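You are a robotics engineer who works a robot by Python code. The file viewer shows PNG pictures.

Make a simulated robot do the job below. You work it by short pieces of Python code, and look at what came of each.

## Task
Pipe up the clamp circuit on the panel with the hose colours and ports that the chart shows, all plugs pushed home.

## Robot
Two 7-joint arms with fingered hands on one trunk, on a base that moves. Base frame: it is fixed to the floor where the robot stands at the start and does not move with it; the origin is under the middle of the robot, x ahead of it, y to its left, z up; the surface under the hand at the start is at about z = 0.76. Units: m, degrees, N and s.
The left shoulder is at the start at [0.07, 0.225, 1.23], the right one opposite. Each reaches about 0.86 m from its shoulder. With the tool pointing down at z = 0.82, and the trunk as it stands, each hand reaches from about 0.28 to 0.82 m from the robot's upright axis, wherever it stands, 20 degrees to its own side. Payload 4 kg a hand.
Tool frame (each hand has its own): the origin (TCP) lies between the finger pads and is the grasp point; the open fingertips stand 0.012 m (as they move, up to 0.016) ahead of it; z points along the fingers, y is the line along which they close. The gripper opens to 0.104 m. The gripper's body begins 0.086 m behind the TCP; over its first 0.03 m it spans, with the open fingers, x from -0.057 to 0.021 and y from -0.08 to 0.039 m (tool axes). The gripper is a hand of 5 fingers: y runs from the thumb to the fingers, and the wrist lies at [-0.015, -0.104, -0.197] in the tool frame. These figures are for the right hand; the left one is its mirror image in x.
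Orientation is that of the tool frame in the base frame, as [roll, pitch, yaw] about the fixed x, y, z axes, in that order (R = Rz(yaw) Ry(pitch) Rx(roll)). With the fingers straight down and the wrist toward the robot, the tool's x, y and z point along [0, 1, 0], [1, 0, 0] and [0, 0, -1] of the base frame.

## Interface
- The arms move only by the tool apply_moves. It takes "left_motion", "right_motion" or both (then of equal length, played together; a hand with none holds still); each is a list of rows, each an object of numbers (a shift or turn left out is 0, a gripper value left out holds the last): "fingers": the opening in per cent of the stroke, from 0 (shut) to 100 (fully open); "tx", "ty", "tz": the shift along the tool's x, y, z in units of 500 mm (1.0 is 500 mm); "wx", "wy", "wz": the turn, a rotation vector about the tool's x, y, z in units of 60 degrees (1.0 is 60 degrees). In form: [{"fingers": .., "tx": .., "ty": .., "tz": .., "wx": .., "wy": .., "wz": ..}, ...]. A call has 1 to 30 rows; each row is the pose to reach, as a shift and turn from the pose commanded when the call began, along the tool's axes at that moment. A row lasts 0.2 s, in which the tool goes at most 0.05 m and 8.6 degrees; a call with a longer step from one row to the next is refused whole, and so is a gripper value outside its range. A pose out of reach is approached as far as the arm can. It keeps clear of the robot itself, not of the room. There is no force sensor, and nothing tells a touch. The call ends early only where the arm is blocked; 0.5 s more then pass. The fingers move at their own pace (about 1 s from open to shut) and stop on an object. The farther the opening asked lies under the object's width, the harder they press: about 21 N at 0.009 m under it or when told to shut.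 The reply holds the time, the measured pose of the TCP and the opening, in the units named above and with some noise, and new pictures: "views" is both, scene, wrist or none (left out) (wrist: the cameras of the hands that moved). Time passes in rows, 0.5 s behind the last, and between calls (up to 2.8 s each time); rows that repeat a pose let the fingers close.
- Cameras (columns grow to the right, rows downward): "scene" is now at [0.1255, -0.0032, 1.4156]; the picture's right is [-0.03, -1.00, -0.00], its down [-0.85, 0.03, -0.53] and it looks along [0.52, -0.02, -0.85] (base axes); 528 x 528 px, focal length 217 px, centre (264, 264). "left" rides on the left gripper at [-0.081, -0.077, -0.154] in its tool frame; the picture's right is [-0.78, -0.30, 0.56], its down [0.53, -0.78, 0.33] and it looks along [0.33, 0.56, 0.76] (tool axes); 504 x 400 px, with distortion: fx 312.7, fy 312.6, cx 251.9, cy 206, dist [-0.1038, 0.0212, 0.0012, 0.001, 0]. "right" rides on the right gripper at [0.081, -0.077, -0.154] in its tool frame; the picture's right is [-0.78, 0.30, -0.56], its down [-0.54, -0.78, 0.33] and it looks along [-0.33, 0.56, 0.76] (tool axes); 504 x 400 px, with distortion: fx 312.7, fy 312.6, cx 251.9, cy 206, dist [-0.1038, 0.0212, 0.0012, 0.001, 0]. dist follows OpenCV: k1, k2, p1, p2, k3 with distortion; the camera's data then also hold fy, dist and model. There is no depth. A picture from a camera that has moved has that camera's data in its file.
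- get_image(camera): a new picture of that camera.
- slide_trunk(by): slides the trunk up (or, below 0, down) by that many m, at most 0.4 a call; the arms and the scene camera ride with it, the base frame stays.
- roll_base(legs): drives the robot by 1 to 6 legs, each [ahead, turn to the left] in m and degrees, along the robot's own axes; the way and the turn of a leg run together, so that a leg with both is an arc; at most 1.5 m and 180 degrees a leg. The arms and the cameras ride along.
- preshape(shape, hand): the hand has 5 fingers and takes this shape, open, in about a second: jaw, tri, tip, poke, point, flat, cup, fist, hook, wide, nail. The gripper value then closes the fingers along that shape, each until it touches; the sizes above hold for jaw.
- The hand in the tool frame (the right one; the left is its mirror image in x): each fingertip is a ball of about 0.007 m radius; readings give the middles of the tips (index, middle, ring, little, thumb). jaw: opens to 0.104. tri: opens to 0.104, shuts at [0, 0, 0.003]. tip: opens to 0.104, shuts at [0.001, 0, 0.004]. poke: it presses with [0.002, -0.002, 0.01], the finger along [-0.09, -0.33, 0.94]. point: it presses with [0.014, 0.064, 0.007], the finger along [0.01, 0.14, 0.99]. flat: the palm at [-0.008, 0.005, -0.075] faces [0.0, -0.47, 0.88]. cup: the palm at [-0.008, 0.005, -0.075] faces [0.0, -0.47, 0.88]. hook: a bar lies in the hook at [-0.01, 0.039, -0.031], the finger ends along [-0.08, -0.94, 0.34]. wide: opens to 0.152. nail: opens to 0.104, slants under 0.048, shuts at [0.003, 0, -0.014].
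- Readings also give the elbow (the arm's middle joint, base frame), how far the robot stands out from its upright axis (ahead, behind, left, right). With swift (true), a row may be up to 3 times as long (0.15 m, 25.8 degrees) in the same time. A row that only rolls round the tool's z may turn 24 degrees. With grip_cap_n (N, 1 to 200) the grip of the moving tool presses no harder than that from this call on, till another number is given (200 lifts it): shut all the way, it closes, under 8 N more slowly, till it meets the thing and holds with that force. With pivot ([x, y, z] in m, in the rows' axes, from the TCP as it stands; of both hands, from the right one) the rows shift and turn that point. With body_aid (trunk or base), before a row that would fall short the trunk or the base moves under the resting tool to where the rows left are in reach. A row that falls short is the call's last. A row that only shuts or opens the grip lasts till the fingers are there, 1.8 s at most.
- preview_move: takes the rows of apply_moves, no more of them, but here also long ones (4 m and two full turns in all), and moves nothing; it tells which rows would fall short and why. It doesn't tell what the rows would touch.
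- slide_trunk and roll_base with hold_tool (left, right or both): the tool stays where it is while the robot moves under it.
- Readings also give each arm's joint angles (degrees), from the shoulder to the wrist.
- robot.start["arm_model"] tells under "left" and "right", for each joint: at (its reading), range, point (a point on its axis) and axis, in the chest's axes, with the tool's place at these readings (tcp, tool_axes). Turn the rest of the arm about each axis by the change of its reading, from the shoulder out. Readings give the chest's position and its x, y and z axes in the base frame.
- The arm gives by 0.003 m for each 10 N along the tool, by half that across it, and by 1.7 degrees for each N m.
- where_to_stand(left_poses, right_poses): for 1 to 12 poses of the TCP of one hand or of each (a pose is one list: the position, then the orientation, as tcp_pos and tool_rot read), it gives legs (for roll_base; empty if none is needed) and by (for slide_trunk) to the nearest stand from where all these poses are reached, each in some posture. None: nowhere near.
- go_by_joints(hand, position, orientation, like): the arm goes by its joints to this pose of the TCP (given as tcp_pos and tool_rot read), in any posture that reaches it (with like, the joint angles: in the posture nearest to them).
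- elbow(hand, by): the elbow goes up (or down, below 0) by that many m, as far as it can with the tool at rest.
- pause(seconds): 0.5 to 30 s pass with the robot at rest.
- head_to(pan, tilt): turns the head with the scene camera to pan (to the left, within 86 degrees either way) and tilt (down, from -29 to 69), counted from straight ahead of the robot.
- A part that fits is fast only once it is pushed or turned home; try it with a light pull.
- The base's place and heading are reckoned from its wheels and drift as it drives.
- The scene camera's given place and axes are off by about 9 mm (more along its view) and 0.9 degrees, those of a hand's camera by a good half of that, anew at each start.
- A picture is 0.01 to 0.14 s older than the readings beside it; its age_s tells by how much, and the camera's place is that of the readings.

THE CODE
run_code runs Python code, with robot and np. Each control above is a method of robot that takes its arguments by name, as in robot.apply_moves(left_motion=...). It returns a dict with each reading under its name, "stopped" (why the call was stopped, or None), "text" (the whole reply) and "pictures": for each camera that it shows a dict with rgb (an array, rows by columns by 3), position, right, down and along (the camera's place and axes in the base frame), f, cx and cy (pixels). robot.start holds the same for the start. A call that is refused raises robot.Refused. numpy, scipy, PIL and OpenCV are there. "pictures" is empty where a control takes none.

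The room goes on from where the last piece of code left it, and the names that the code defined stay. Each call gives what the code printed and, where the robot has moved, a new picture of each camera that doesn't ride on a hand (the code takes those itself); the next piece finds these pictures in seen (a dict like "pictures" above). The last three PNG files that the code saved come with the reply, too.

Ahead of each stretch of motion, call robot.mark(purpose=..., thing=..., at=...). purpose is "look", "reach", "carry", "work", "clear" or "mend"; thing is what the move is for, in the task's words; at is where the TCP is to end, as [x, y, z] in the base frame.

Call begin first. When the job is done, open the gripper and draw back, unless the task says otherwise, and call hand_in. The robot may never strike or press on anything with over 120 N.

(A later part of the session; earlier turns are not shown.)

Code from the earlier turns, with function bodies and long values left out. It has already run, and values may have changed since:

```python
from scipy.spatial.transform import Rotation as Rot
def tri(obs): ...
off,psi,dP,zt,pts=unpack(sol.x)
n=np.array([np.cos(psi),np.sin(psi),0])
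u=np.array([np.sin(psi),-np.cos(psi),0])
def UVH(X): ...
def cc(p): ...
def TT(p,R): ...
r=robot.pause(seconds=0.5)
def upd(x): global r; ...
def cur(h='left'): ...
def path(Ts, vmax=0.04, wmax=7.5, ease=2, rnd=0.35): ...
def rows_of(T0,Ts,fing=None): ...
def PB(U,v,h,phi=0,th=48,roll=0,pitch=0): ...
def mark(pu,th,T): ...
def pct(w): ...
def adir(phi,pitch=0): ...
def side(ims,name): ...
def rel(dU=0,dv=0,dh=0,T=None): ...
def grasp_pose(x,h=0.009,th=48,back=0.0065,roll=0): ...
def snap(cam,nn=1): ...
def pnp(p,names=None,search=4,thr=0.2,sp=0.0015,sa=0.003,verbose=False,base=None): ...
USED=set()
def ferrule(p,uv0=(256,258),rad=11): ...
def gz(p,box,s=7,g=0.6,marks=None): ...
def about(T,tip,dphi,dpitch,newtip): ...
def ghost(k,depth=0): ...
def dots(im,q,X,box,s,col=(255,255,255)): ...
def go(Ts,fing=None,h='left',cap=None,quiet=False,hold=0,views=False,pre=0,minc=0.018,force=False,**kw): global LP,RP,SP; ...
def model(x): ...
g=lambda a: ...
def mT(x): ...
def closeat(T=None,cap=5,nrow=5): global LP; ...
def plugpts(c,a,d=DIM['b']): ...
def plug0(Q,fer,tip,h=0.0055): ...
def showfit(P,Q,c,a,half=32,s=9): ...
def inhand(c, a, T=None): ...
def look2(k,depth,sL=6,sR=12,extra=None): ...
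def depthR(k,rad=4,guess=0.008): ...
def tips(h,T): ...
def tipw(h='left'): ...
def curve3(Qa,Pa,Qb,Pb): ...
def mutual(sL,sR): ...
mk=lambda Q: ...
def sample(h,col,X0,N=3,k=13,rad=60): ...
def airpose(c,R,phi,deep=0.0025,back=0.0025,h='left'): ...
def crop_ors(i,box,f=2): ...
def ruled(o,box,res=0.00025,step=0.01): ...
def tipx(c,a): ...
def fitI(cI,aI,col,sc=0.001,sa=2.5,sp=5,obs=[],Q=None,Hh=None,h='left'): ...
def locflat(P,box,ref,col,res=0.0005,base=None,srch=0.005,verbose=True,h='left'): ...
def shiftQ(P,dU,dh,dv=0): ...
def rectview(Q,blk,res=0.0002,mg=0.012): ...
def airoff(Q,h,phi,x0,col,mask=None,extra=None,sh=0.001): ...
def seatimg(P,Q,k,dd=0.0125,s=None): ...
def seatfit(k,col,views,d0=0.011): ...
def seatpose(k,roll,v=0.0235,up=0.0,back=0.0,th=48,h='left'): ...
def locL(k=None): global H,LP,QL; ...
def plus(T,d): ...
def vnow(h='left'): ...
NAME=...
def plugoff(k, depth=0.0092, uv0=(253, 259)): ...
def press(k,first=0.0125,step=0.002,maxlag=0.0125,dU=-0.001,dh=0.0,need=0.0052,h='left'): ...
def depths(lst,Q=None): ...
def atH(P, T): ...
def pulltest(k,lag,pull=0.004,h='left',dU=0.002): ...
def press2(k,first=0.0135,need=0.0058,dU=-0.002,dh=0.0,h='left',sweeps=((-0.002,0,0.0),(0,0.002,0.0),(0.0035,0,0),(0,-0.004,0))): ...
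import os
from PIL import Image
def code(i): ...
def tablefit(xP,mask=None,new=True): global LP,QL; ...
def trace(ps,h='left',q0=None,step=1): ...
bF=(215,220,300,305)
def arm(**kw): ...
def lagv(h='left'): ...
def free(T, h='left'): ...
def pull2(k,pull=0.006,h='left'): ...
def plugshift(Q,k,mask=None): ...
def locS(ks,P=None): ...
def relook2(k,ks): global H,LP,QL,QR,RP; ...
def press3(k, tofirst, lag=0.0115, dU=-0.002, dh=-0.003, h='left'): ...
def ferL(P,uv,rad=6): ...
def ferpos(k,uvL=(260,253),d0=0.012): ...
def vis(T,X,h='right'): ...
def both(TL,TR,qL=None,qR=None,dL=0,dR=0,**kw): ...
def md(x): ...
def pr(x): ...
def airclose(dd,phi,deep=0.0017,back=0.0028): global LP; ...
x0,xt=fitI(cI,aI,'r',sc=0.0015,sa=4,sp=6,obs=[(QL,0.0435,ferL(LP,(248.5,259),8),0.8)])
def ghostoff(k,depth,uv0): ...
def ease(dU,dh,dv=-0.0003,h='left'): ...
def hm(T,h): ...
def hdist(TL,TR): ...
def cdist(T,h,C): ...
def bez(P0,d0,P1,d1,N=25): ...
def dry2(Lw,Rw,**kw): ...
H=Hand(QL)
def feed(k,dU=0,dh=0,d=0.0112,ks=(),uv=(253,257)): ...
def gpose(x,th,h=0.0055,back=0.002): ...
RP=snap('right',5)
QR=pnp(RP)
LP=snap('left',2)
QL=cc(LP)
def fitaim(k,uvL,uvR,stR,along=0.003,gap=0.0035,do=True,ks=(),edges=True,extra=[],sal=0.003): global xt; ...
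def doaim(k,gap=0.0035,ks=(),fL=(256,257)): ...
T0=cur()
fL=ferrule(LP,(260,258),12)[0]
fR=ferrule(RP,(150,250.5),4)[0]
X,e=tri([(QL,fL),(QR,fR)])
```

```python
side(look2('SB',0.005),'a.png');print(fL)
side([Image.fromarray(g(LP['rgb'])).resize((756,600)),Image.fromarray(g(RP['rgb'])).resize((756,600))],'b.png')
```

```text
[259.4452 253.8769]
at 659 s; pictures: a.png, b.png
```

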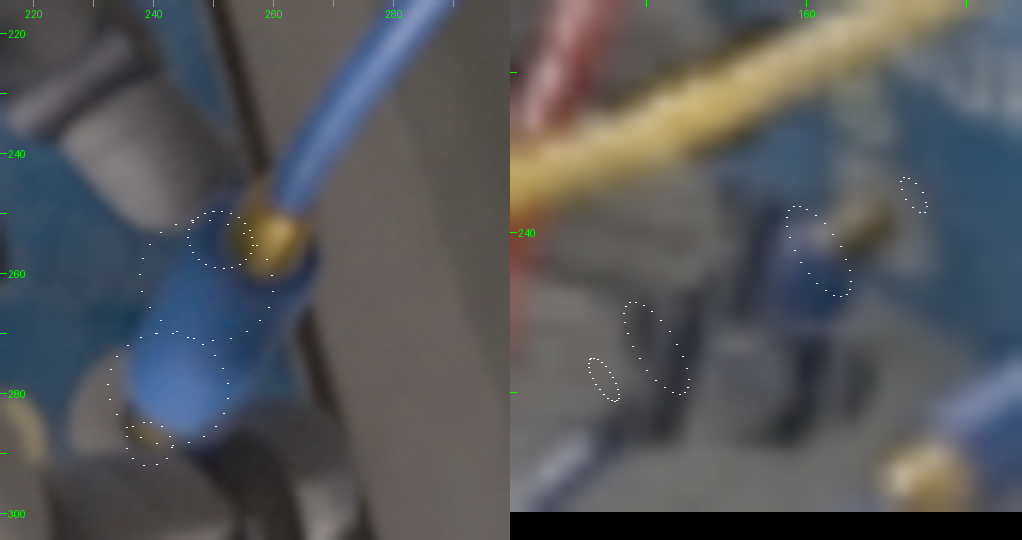

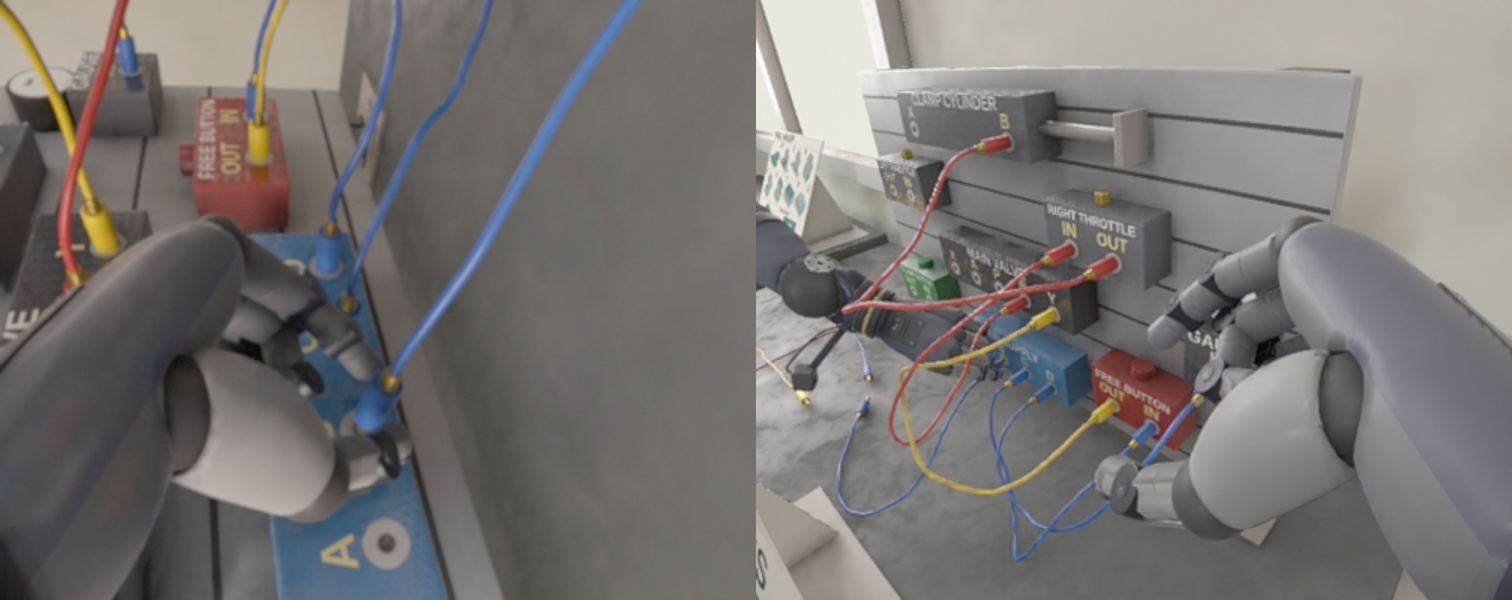

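```python
closeat(rel(0.0003,0.0015,-0.0026),cap=5,nrow=5);t_grip=r['time']
relook2('SB',['SC','SD']);o=ghostoff('SB',0.0045,(254,256));side(look2('SB',0.0045),'a.png')
```

```text
t 660.9 left UVH [-24.8  29.5  83.7] q [ 56  42 -99  91 -20 -20  38] sw 96 clr [9.4 6. ] grip 0.0083 hs 0.538 
tips [ -0.9  12.6   4.9   0.2 -11.8   2.4]
hand [-23.5  28.4  83.5] pinch [-22.9  26.1  80.6] ['SA'] tipw 24.4 lag [ 0.3  1.1 -1. ]
ferrule off dU 0.3 dh -4.5 at depth 4.5 [252.4 256.6]
at 661 s; pictures: scene, a.png
```

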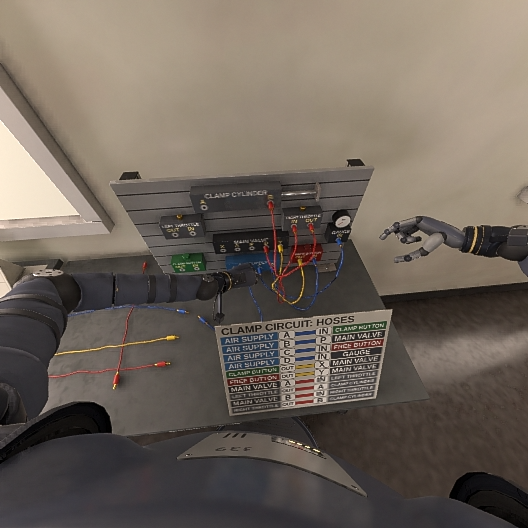

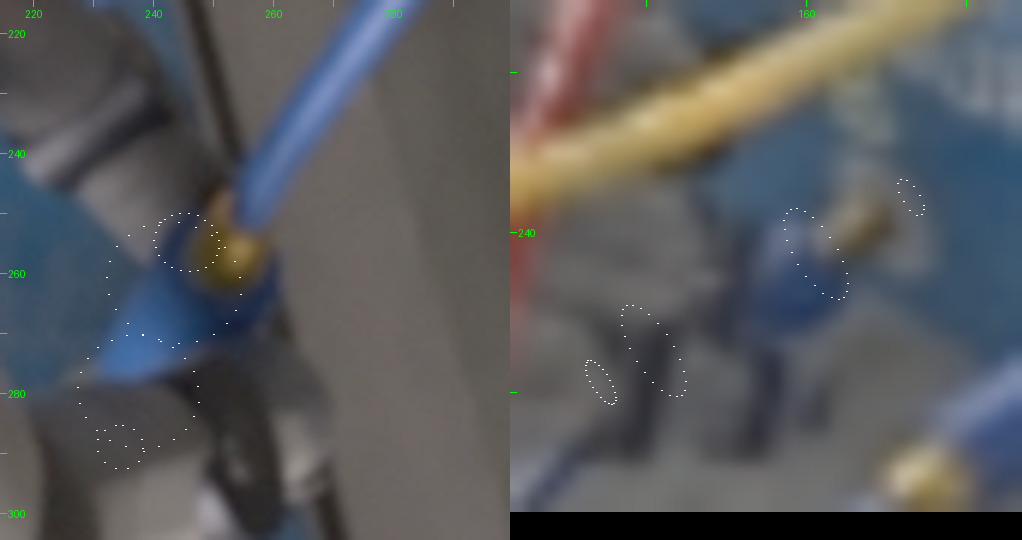

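```python
mark('work','push the plug into '+NAME['SB'],rel(0,-0.012,0.003))
d_=cur()[:3,3]-H[:3,3];P0=pts['SB']+d_
go([about(cur(),P0,0,-6.3,P0+n*0.003-u*0.0004)],views=True,vmax=0.003,wmax=3,cap=5)
relook2('SB',['SC','SD']);o=ghostoff('SB',0.006,(253,256));side(look2('SB',0.006),'a.png')
```

```text
t 662.3 left UVH [-24.8  28.4  87. ] q [  64   42 -107   90   -8  -16   37] sw 102 clr [9.1 4.7] grip 0.0064 hs 0.538 
   err [0.4 1.7 0.2] tips [ -1.3  11.1   3.9  -0.5 -10.9   3.7]
hand [-23.7  28.1  87.2] pinch [-23.3  26.5  83.7] ['SA'] tipw 22.0 lag [-0.2 -0.6 -1.2]
ferrule off dU 1.4 dh -1.0 at depth 6.0 [253.5 255.4]
at 662 s; pictures: scene, a.png
```

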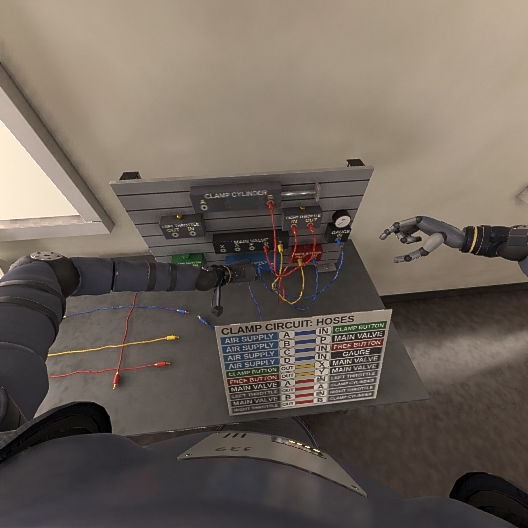

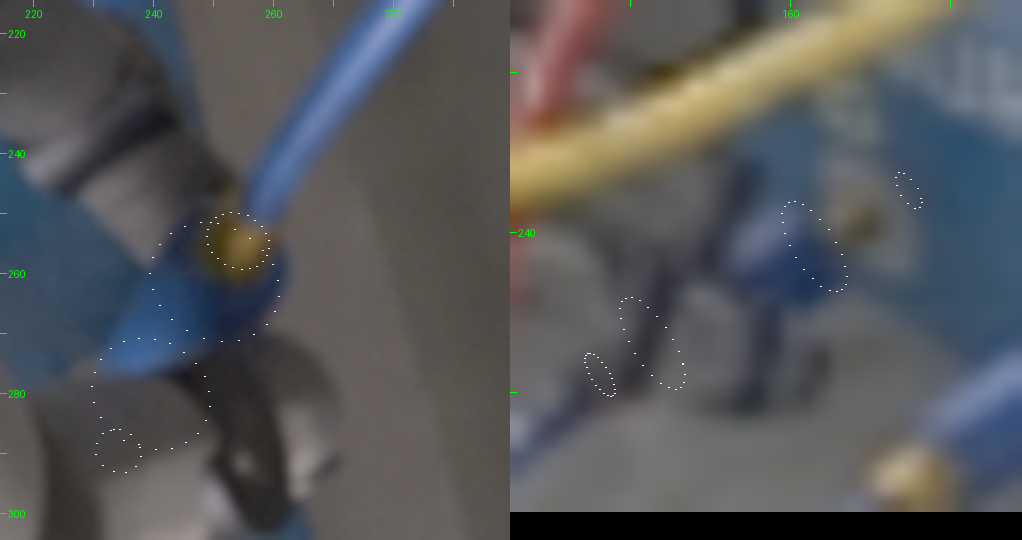

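```python
press3('SB',0.0043,lag=0.011,dU=-0.003,dh=0.0)
relook2('SB',['SC','SD']);ghostoff('SB',0.0093,(253,255));ghostoff('SB',0.0128,(253,255));side(look2('SB',0.0128),'a.png')
```

```text
adv 8.0 lag [-2.6 -9.6 -1. ] at [-25.4  20.3  86.7] tips [-1.8  9.7  4.2 -2.1 -9.8  1.7]
hand [-24.6  19.8  86. ] pinch [-24.3  19.6  82.4] ['SA'] tipw 19.5 lag [-2.6 -9.6 -1. ]
ferrule off dU -0.7 dh -0.2 at depth 9.3 [253.2 252.9]
ferrule off dU 1.3 dh -1.8 at depth 12.8 [253.2 252.9]
at 664 s; pictures: scene, a.png
```

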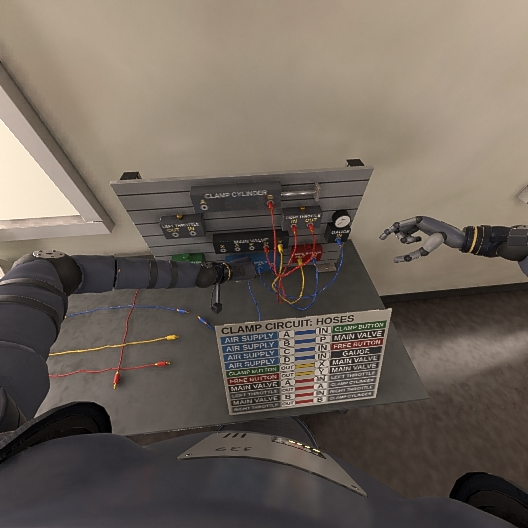

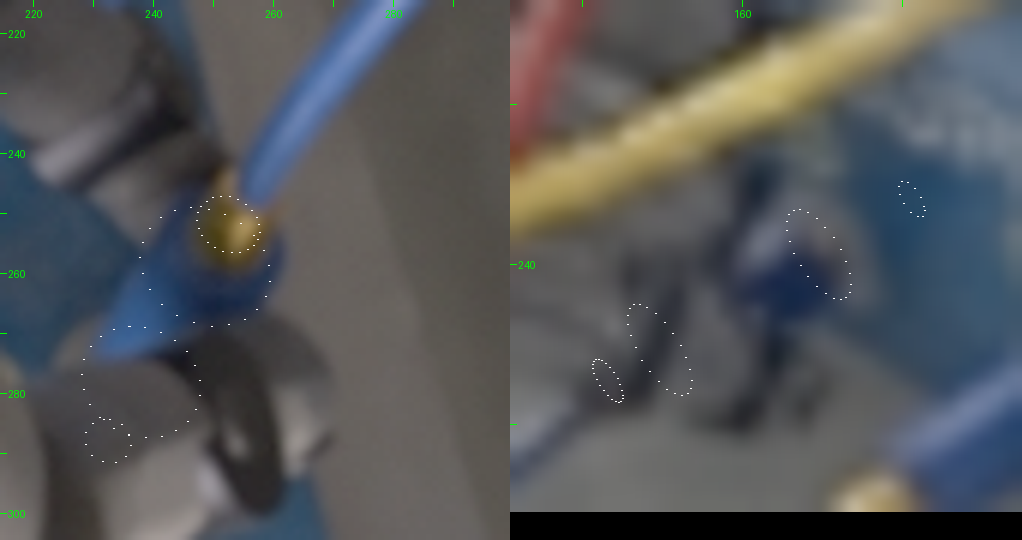

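```python
adv=ease(0.0003,0.0003,dv=-0.0025)
relook2('SB',['SC','SD']);ghostoff('SB',0.0093,(253,255));ghostoff('SB',0.0128,(253,255));side(look2('SB',0.0128),'a.png')
```

```text
adv 3.6 lag [-2.4 -8.5  1.4] tipw 19.7
hand [-24.9  16.1  86.4] pinch [-24.7  15.5  83. ] ['SA'] tipw 19.7 lag [-2.4 -8.5  1.4]
ferrule off dU -3.6 dh 2.4 at depth 9.3 [252.5 253.6]
ferrule off dU -1.6 dh 0.9 at depth 12.8 [252.5 253.6]
at 665 s; pictures: scene, a.png
```

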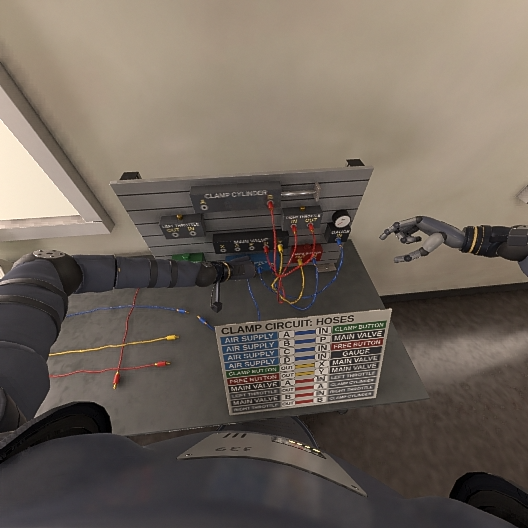

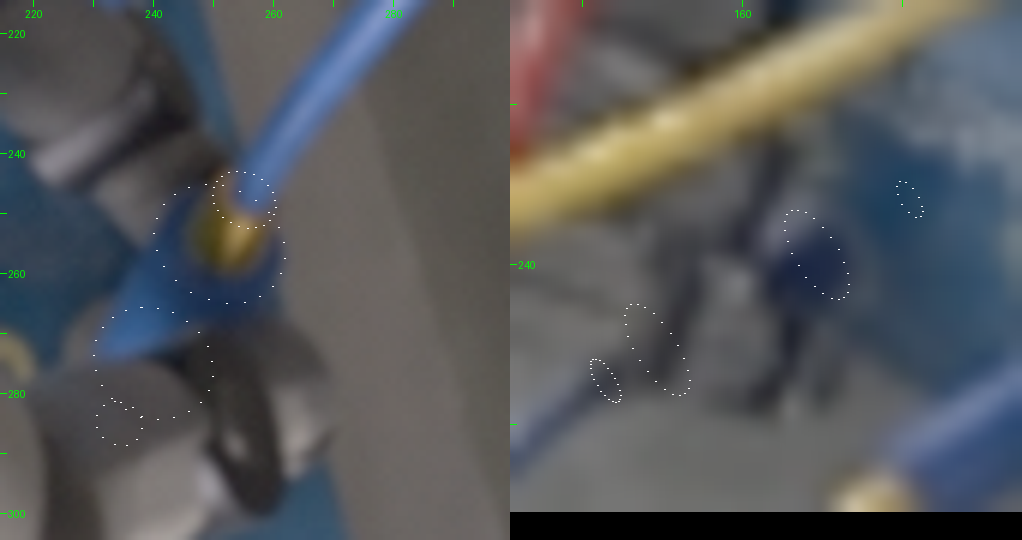

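```python
pull2('SB',0.007);relook2('SB',['SC','SD']);ghostoff('SB',0.0128,(252,256));USED.add('SB')
SP=snap('scene',8);QS=cc(SP)
side([gz(SP,(150,290,280,350),s=8),gz(RP,(40,230,160,360),s=5)],'a.png');os.remove('t.png')
```

```text
came back 2.0 lag [-0.8  4.9 -2.5] tips [ -1.1  12.1   4.7  -0.5 -11.3   2.6]
hand [-25.2  19.4  86.1] pinch [-24.6  17.8  82.7] ['SA'] tipw 23.4 lag [-0.8  4.9 -2.5]
ferrule off dU -2.3 dh 1.2 at depth 12.8 [249.6 257.4]
at 666 s; pictures: scene, a.png
```

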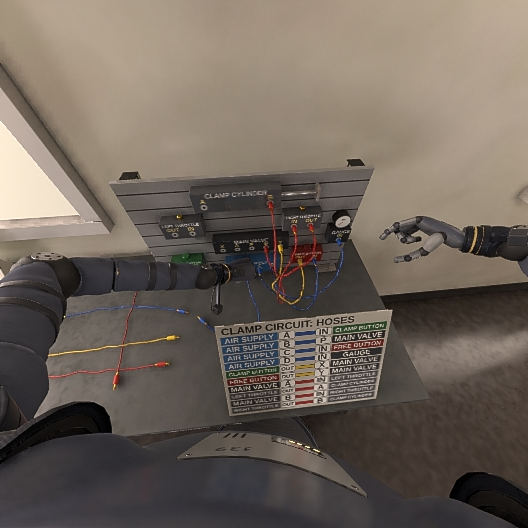

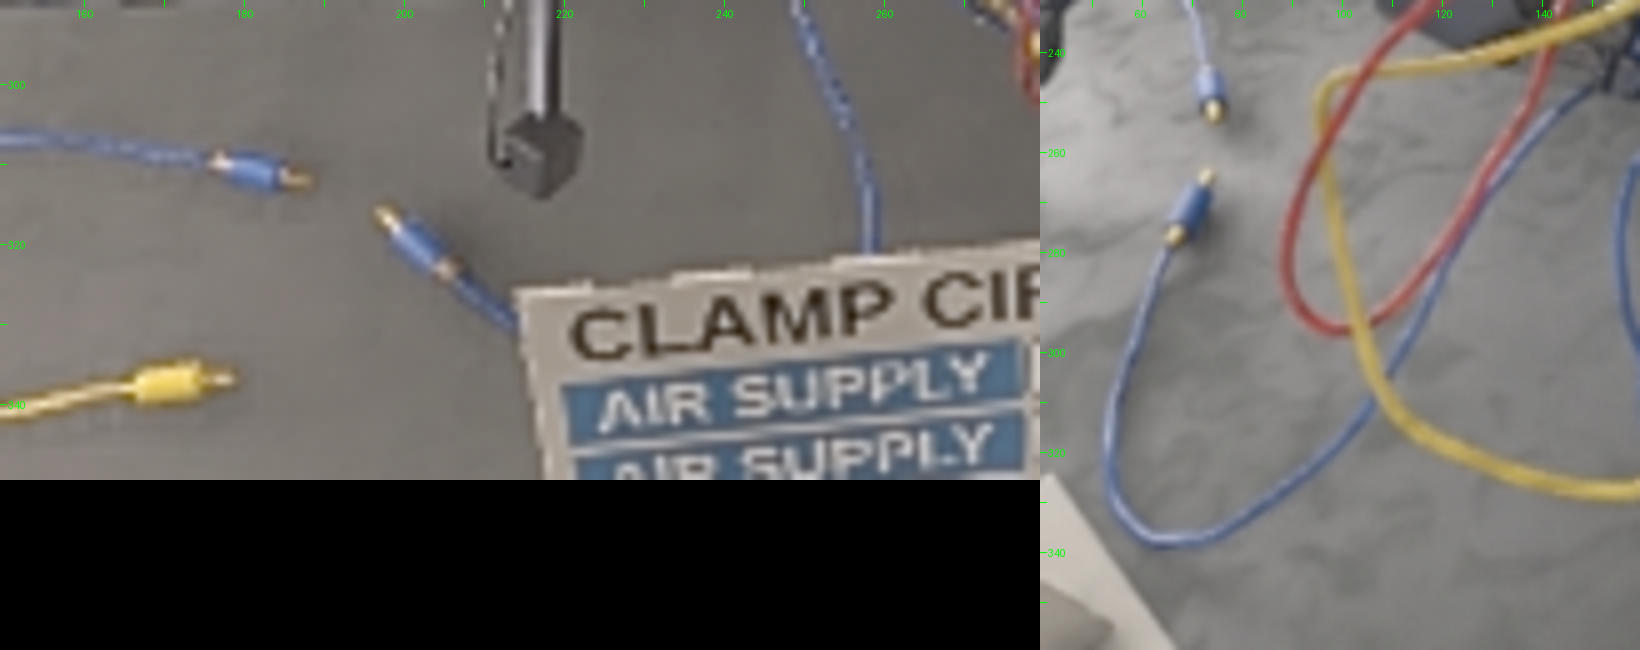

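```python
xP,L_=plug0(QS,(205.3,323),(197,315.8));print(xP,L_,plug0(QR,(66.7,276.2),(73.2,264)))
Tg=grasp_pose(xP,h=0.0058,back=0.0055);Th=rel(-0.003,-0.002,0.04,Tg)
way=[rel(-0.004,0.014,0.03),PB(-0.10,0.06,0.125,5,48,3,-4),PB(-0.19,0.10,0.085,30,48,0),Th]
s=trace(path([cur()]+way+[Tg]));q0=s[-1][0]
way2=[rel(-0.004,-0.004,0.03,Tg),PB(-0.195,0.09,0.10,25,48,0,3),PB(-0.12,0.058,0.18,4,48,6,0),PB(-0.045,0.053,0.205,0,48,12,-3),PB(-0.001,0.052,0.207,-1,48,14,-4)]
s=trace(path([Tg]+way2),q0=q0)
```

```text
[-0.1982  0.1509 45.932 ] 0.04456621676063323 (array([-0.1987,  0.151 , 45.916 ]), np.float64(0.04007995089264919))
0 [-29  24  98] True [  65   43 -107   92   -7  -17   37] [9.  4.4] 102
1 [-44  36 113] True [  66   47 -108   98   -7  -20   36] [7.4 5.9] 102
2 [-77  51 121] True [  63   53 -105  104  -12  -25   36] [6.9 8. ] 102
3 [-112   66  118] True [  58   57 -103  109  -18  -32   38] [ 6.9 10.1] 101
4 [-139   78  107] True [  53   58 -102  111  -21  -41   41] [ 6.7 11.8] 101
5 [-164   89   96] True [  49   59 -101  112  -24  -49   44] [ 6.3 13.3] 101
6 [-183  103   83] True [  45   58 -100  113  -25  -58   47] [ 5.6 14.8] 101
7 [-193  123   67] True [  41   55 -100  112  -26  -67   51] [ 4.  16.8] 98
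8 [-196  146   42] True [  37   50 -100  109  -27  -75   55] [ 2.5 18.8] 93
9 [-195  153   18] True [  35   47 -100  105  -28  -76   57] [ 2.8 19.5] 91
10 [-194  155    6] True [  34   46 -100  102  -29  -75   59] [ 3.3 19.6] 91
0 [-196  152   18] True [  35   47 -100  105  -28  -75   57] [ 3.  19.4] 91
1 [-197  142   40] True [  37   51 -100  108  -28  -73   55] [ 3.1 18.5] 94
2 [-197  122   66] True [  41   55 -101  111  -28  -66   51] [ 4.8 16.8] 99
3 [-194  103   88] True [  45   59 -101  113  -29  -58   48] [ 6.7 15.1] 103
4 [-182   87  111] True [  49   62 -102  114  -28  -49   45] [ 7.9 13.6] 104
5 [-161   76  136] True [  54   64 -101  115  -26  -41   42] [ 8.2 12.2] 104
6 [-137   66  160] True [  58   64 -101  116  -23  -32   40] [ 8.1 10.9] 103
7 [-107   59  181] True [  62   63 -101  115  -19  -26   38] [7.2 9.7] 101
8 [-73  55 195] True [  65   60 -101  114  -15  -25   37] [5.1 8.9] 99
9 [-38  53 203] True [  67   55 -101  112  -12  -24   38] [3.2 8.4] 97
10 [-13  52 206] True [  67   52 -101  111  -11  -25   38] [2.4 8.2] 96
11 [ -1  52 207] True [  67   50 -101  110  -11  -25   39] [2.3 8.1] 95
at 666 s; pictures: none, as the robot has not moved
```

```python
mark('reach','other plug of the blue hose',Tg)
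go([free(T) for T in way],fing=pct(0.022),pre=2,views=True,cap=5)
x1,i1=tablefit(xP)
RP=snap('right',8);QR=pnp(RP);print([(k,depthR(k,rad=3,guess=0.013)) for k in ('SB','SC','SD')])
bb=(140,225,205,275);X=np.vstack([ghost(k,0.0128) for k in ('SB','SC','SD')])
side([i1,dots(gz(RP,bb,s=13),QR,X,bb,13)],'a.png');os.remove('t.png')
```

```text
t 669.7 left UVH [-195.8  152.7   47.1] q [  39   50 -102  110  -25  -78   56] sw 93 clr [ 1.8 19.1] grip 0.0191 hs 0.538 
   err [ 0.6  4.8 -1.2] tips [ -0.3  18.    5.4   0.3 -19.3   3.2]
fit [-0.2     0.1465 46.0572] sd [0.0002 0.0002 0.6304] rms 0.24 inhand [  4.1   2.2 -39.3]
[('SB', (array([152.2, 245.7]), (np.float64(13.5), np.float64(0.65)))), ('SC', (array([167.7, 255.9]), (np.float64(14.1), np.float64(0.15)))), ('SD', (array([184.3, 266.6]), (np.float64(14.0), np.float64(0.27))))]
at 670 s; pictures: scene, a.png
```

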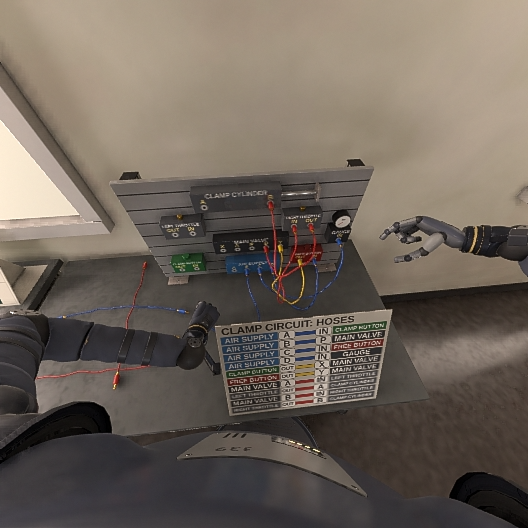

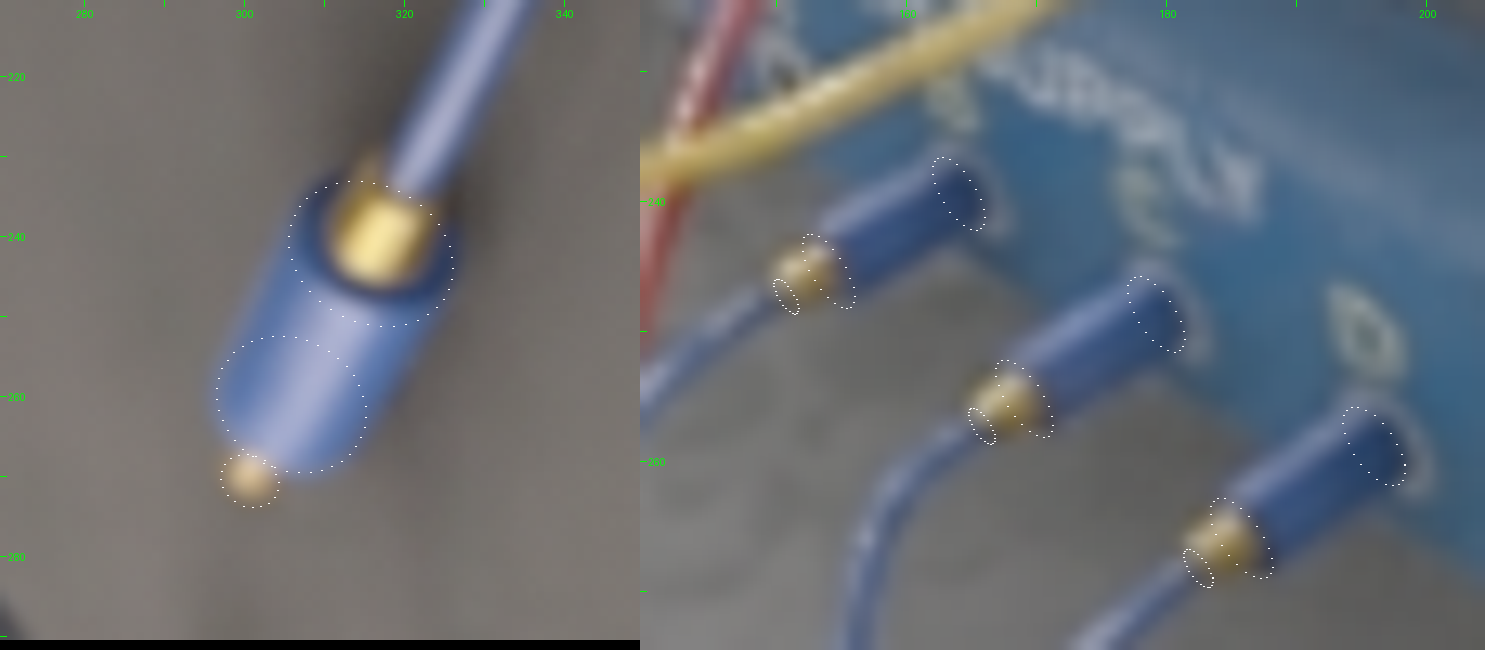

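```python
Tg=grasp_pose(x1,h=0.0048,back=0.0052)
go([free(rel(0,0,0.02,Tg)),free(Tg)],views=True,vmax=0.015,minc=0.012)
LP=snap('left',2);QL=cc(LP);c,a,d=model(x1);f0=ferrule(LP,(255,259),7)[0];print(inhand(c,a),f0,np.round(lagv()*1000,1));i0=showfit(LP,QL,c,a,half=45,s=7)
if abs(f0[1]-260)<5 and abs(f0[0]-255)<3.5:
    closeat(plus(rel(0,0,0.0),-cur()[:3,1]*0.00045*(f0[1]-260)),cap=5,nrow=5);t_grip=r['time'];print(tipw(),np.round(lagv()*1000,1),ferrule(LP,(255,259),7))
side([i0,gz(LP,bF,s=7)],'a.png');os.remove('t.png')
```

```text
t 671.1 left UVH [-194.1  148.     8.8] q [  36   46 -101  102  -28  -75   59] sw 93 clr [ 3.8 18.9] grip 0.0194 hs 0.536 
   err [ 1.1 -1.6  2.2] tips [  0.1  17.6   3.8   0.3 -19.3   3.2]
[ 2.5 -2.1 -1.7] [257.6104 257.3373] [-2.1  2.2 -4.1]
t 672.6 left UVH [-193.6  146.6    9.6] q [  36   46 -101  102  -28  -75   59] sw 93 clr [ 3.8 18.7] grip 0.004 hs 0.536 
tips [ -0.3  12.1   5.6  -0.2 -10.6   2.5]
22.7 [-1.7  2.7 -4.9] (array([256.6733, 250.0917]), np.float64(95.22581204683982))
at 673 s; pictures: scene, a.png
```

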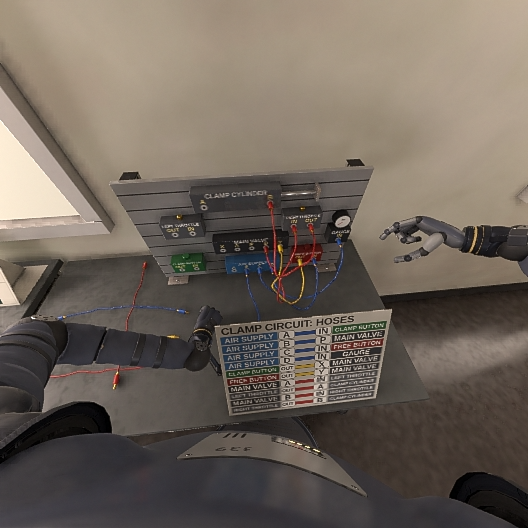

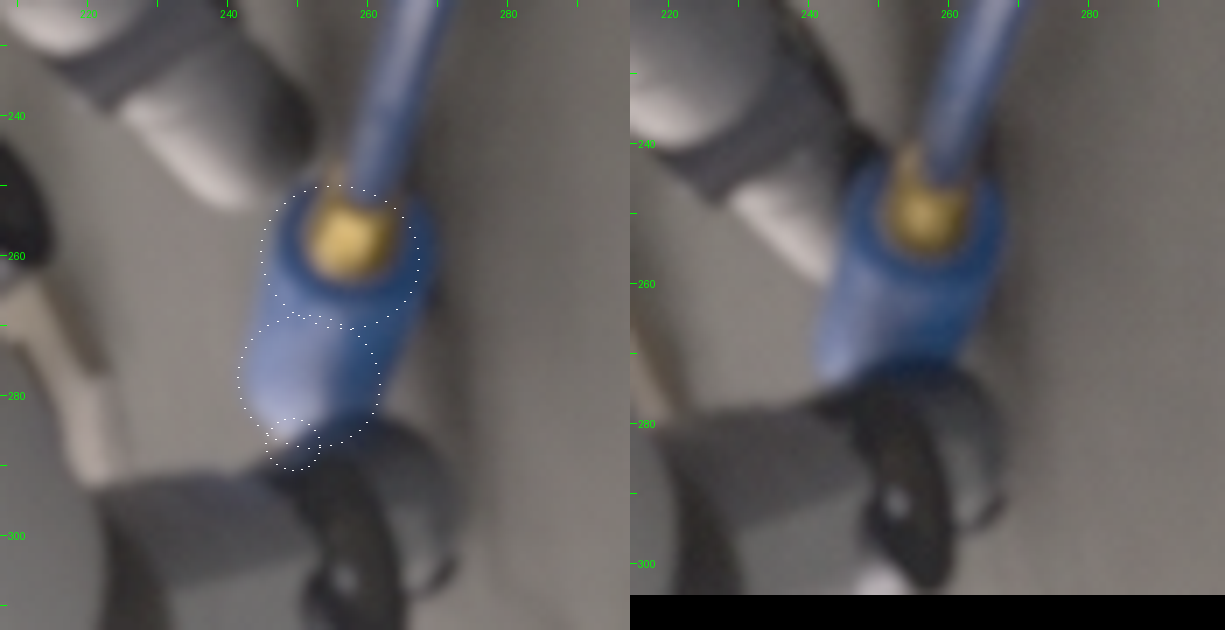

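```python
a0=adir(x1[2]);T0=cur();Pp=T0[:3,3]+T0[:3,:3]@np.array([0,0.006,0.004]);Rm=Rot.from_rotvec(a0*np.radians(-5)).as_matrix()
T=TT(Pp+Rm@(T0[:3,3]-Pp),Rm@T0[:3,:3]);T=plus(rel(0,0,0.0015,T),T0[:3,1]*0.001)
print(np.round(UVH(tips('left',T0))*1000,1),np.round(UVH(tips('left',T))*1000,1))
upd(arm(left_motion=rows_of(T0,[T0,T,T],pct(0.017)),grip_cap_n=5))
closeat(cur(),cap=5,nrow=5);t_grip=r['time'];print(tipw(),np.round(lagv()*1000,1),ferrule(LP,(255,257),7),np.round(UVH(tips('left',cur()))*1000,1))
gz(LP,bF,s=7).save('a.png');os.remove('t.png')
```

```text
[[-188.1  135.1    5.8]
 [-202.2  153.     7.8]] [[-187.4  134.3    7.8]
 [-201.5  152.3    7.8]]
t 675.6 left UVH [-193.9  147.9    8.6] q [  35   46 -102  100  -33  -76   65] sw 95 clr [ 4.  19.4] grip 0.0159 hs 0.538 
tips [ -1.1  11.4   3.6   2.7 -13.    2.3]
24.4 [-0.9  0.9 -2.9] (array([254.5166, 252.7436]), np.float64(88.80226300804352)) [[-187.3  138.1    6.4]
 [-205.4  154.8    8. ]]
at 676 s; pictures: scene, a.png
```

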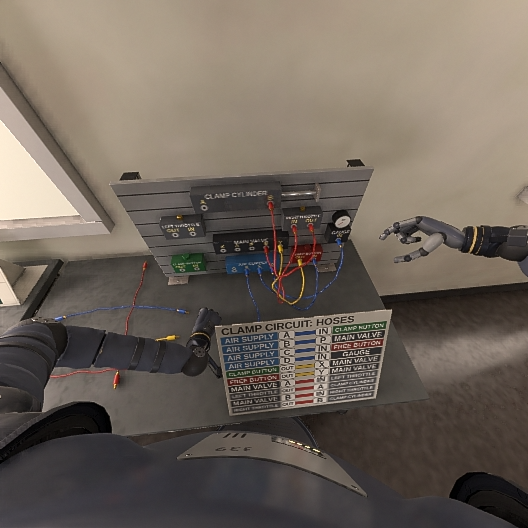

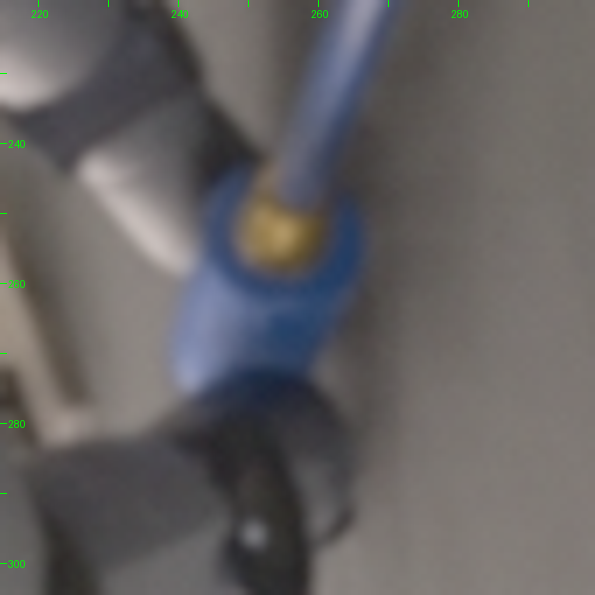

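```python
closeat(rel(0,0,0.0022),cap=5,nrow=3);print(tipw(),np.round(lagv()*1000,1),ferrule(LP,(255,257),7),np.round(UVH(tips('left',cur()))*1000,1))
gz(LP,bF,s=7).save('a.png');os.remove('t.png')
```

```text
t 676.7 left UVH [-195.4  148.7    9.5] q [  35   46 -102  101  -33  -76   65] sw 95 clr [ 4.  19.3] grip 0.0133 hs 0.538 
tips [ -1.1  12.4   4.2   0.9 -11.9   1.8]
24.3 [ 0.6 -0.  -1.6] (array([255.9539, 249.5771]), np.float64(104.55304865051977)) [[-188.4  137.9    7. ]
 [-204.9  155.9    8. ]]
at 677 s; pictures: scene, a.png
```

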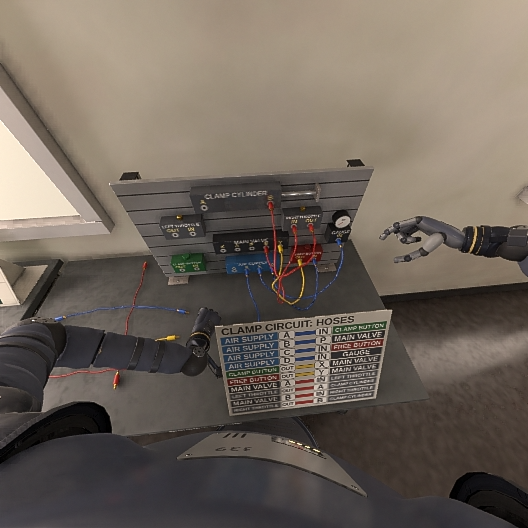

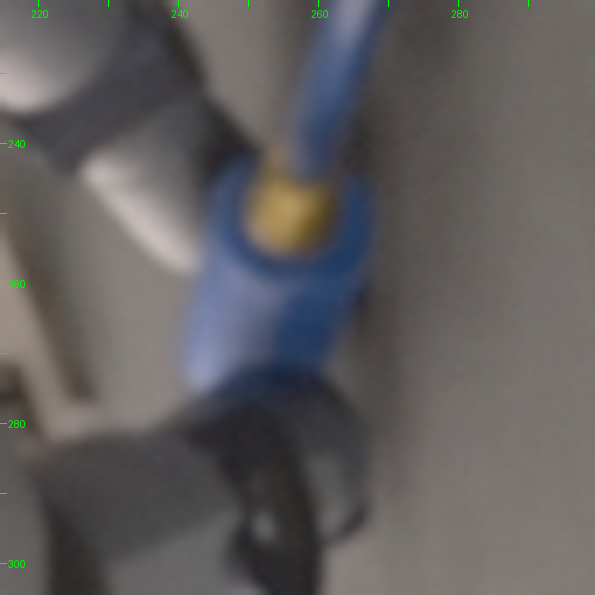

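```python
way2=[rel(-0.003,-0.003,0.03),PB(-0.195,0.09,0.10,25,48,4,3),PB(-0.12,0.056,0.18,4,48,8,0),PB(-0.045,0.051,0.205,0,48,13,-3),PB(-0.001,0.049,0.207,-1,48,14,-4)]
mark('carry','blue hose plug to MAIN VALVE P',way2[-1])
go([free(T) for T in way2],views=True,vmax=0.036,wmax=7.5,minc=0.012);print(tipw(),r['time']-t_grip)
relook2('MP',['MB','MY','SC'])
side(look2('MP',-0.02),'a.png')
side([Image.fromarray(g(LP['rgb'])).resize((756,600)),Image.fromarray(g(RP['rgb'])).resize((756,600))],'b.png')
```

```text
t 679.6 left UVH [  0.1  48.5 207.3] q [  72   49 -106  109  -14  -25   46] sw 99 clr [2.6 7.7] grip 0.0103 hs 0.538 
   err [ 1.7 -0.5 -1.2] tips [ -1.3  12.5   4.6   2.6 -12.8   3.3]
25.3 4.0
hand [ -0.1  47.6 207.4] pinch [  0.3  44.4 205. ] ['MA'] tipw 25.3 lag [-2.2 -0.2  0.4]
at 680 s; pictures: scene, a.png, b.png
```

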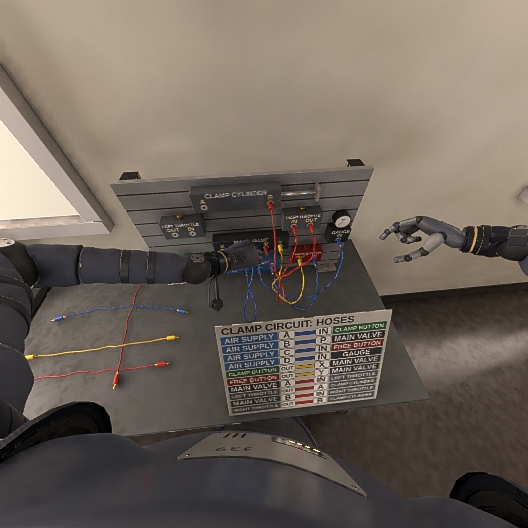

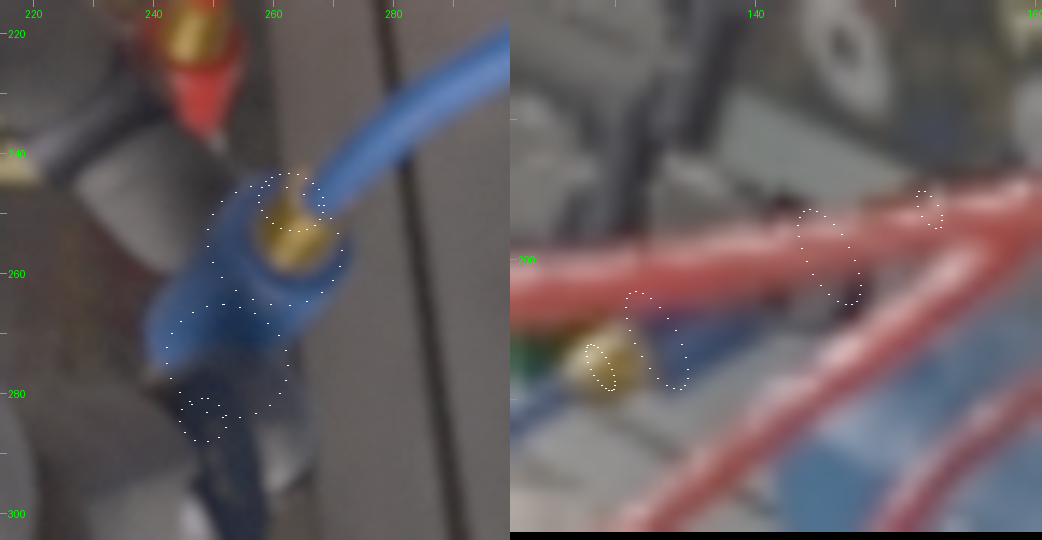

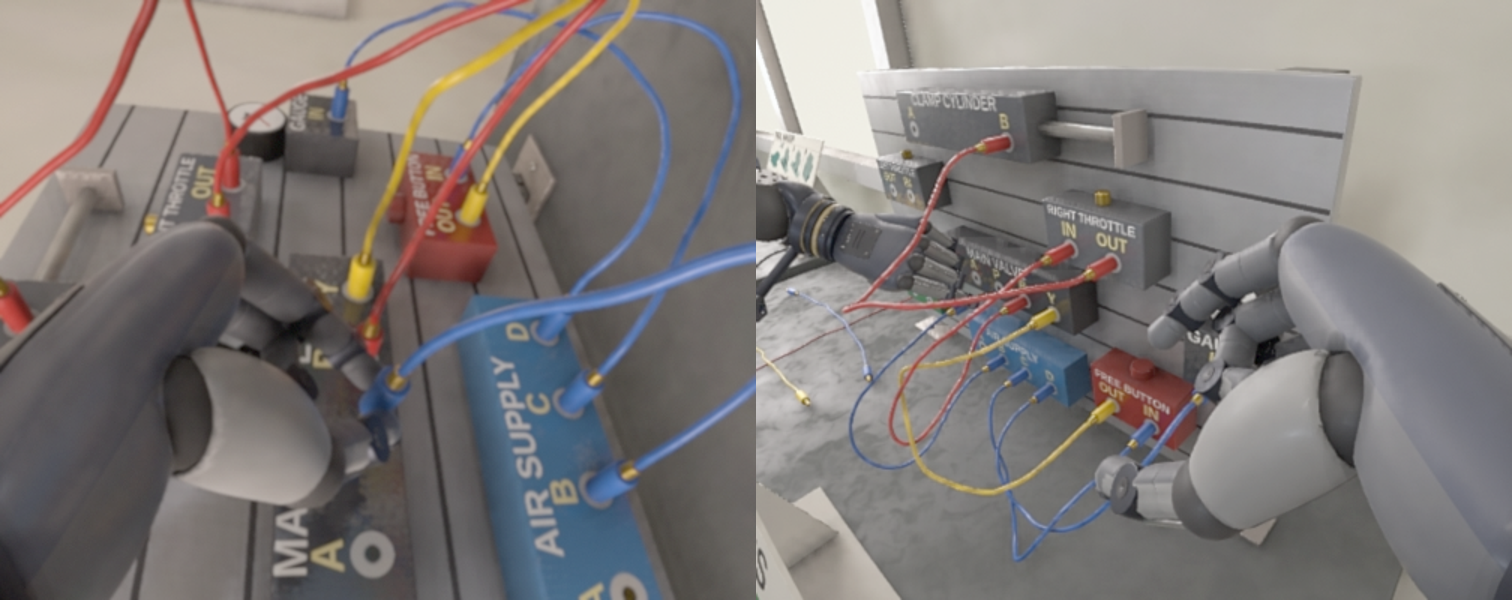

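```python
print(ferrule(RP,(129.3,207.7),3.2))
fitaim('MP',(263.5,253.5),(129.4,207.8),None,do=False,along=-0.001,sal=0.004)
```

```text
(array([128.3759, 204.4617]), np.float64(29.773709679191043))
points [  0.4  21.5 206.9] [-2.5  7.6] [ 0.  -0.8  0.7 -1.  -1.5 -0.4 -0.8  1.7  0.9]
edges  [  2.7  22.  205.9] [-5.1  7.3] [ 1.7 -2.   0.7 -0.1 -0.1 -1.  -0.9  2.6  0.8]
inhand [-4.1 -0.3 -2.1] port [  0.    0.  201.7]
at 680 s; pictures: b.png
```

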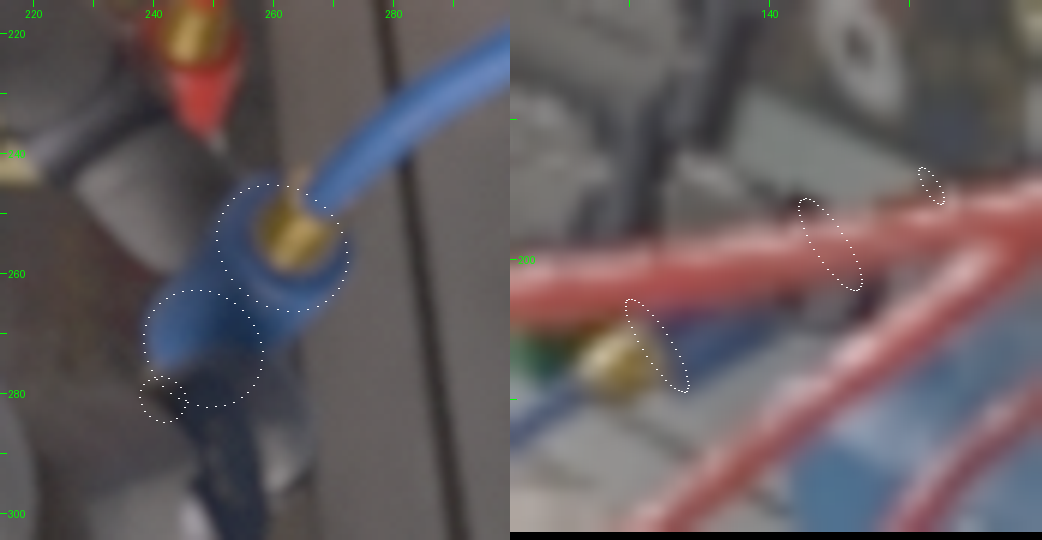

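```python
RP=snap('right',10);LP=snap('left',6);SP=snap('scene',6);QS=cc(SP)
c,a,d=mT(xt);bb=(135,183,170,208)
side([gz(RP,bb,s=22,g=0.5),dots(gz(LP,(225,235,280,295),s=10,g=0.45),QL,plugpts(c,a),(225,235,280,295),10)],'a.png');os.remove('t.png');print(r['time'])
```

```text
679.6
at 680 s; pictures: a.png
```

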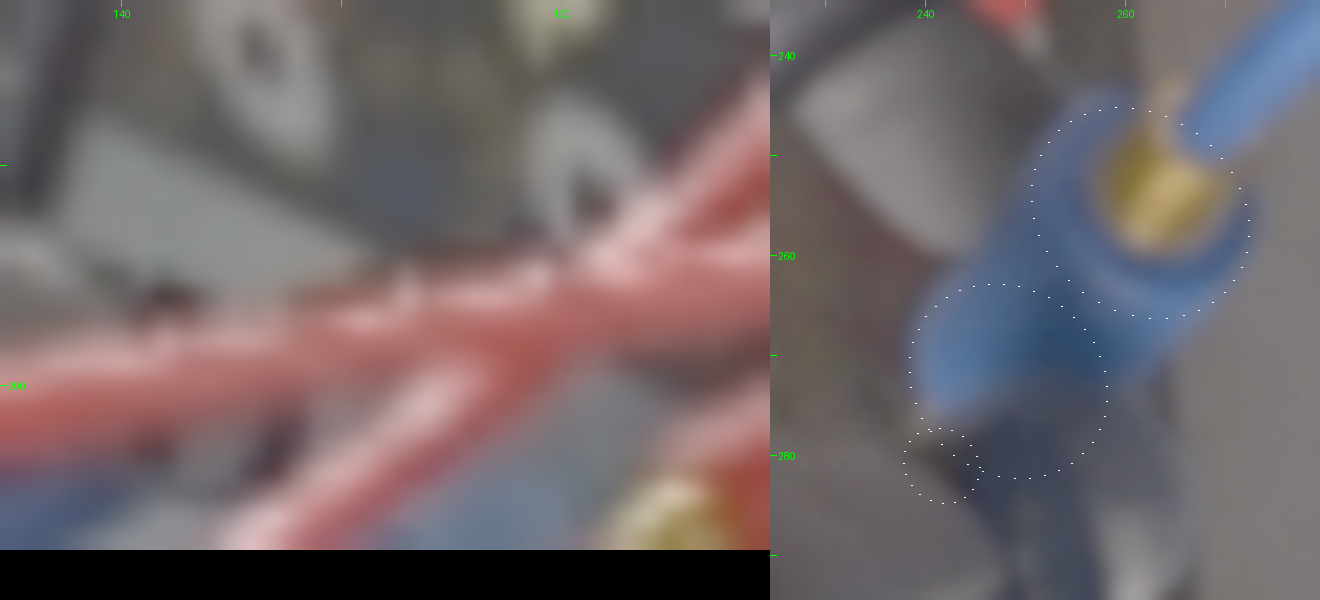

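```python
fitaim('MP',(263.5,253.5),(129.4,207.8),None,do=True,along=-0.003,sal=0.004,gap=0.004,ks=['MB','MY','SB'],extra=[(QR,0.001,(152.5,196.3),0.7),(QL,0.001,(242,280),1.2)])
```

```text
points [  2.2  21.2 205.5] [-4.7  5.9] [-0.  -0.7 -1.2 -1.2  1.   0.   1.  -1.  -0.6 -0.9 -0.2  2.4  0.7]
edges  [  2.9  21.5 205.9] [-5.   7.3] [ 1.7 -1.9 -1.1 -1.1  0.6 -1.   1.3 -0.2  0.1 -1.1 -0.3  2.6  0.9]
inhand [-3.7  0.2 -2.4] port [  0.    0.  201.7]
t 680.8 left UVH [ -0.6  30.7 207.1] q [  77   47 -109  106   -2  -25   46] sw 102 clr [4.3 5.5] grip 0.0103 hs 0.538 
   err [-0.4 -0.3  0.7] tips [ -1.3  12.5   4.6   2.6 -12.8   3.3]
hand [ -0.4  31.3 207.3] pinch [ -0.2  28.4 204.5] ['MA'] tipw 25.3 lag [-1.8  0.1 -0.4]
ferrule off dU 0.1 dh 0.6 at depth -4.0 [263.7 253.3]
5.199999999999932
at 681 s; pictures: scene, b.png, a.png
```

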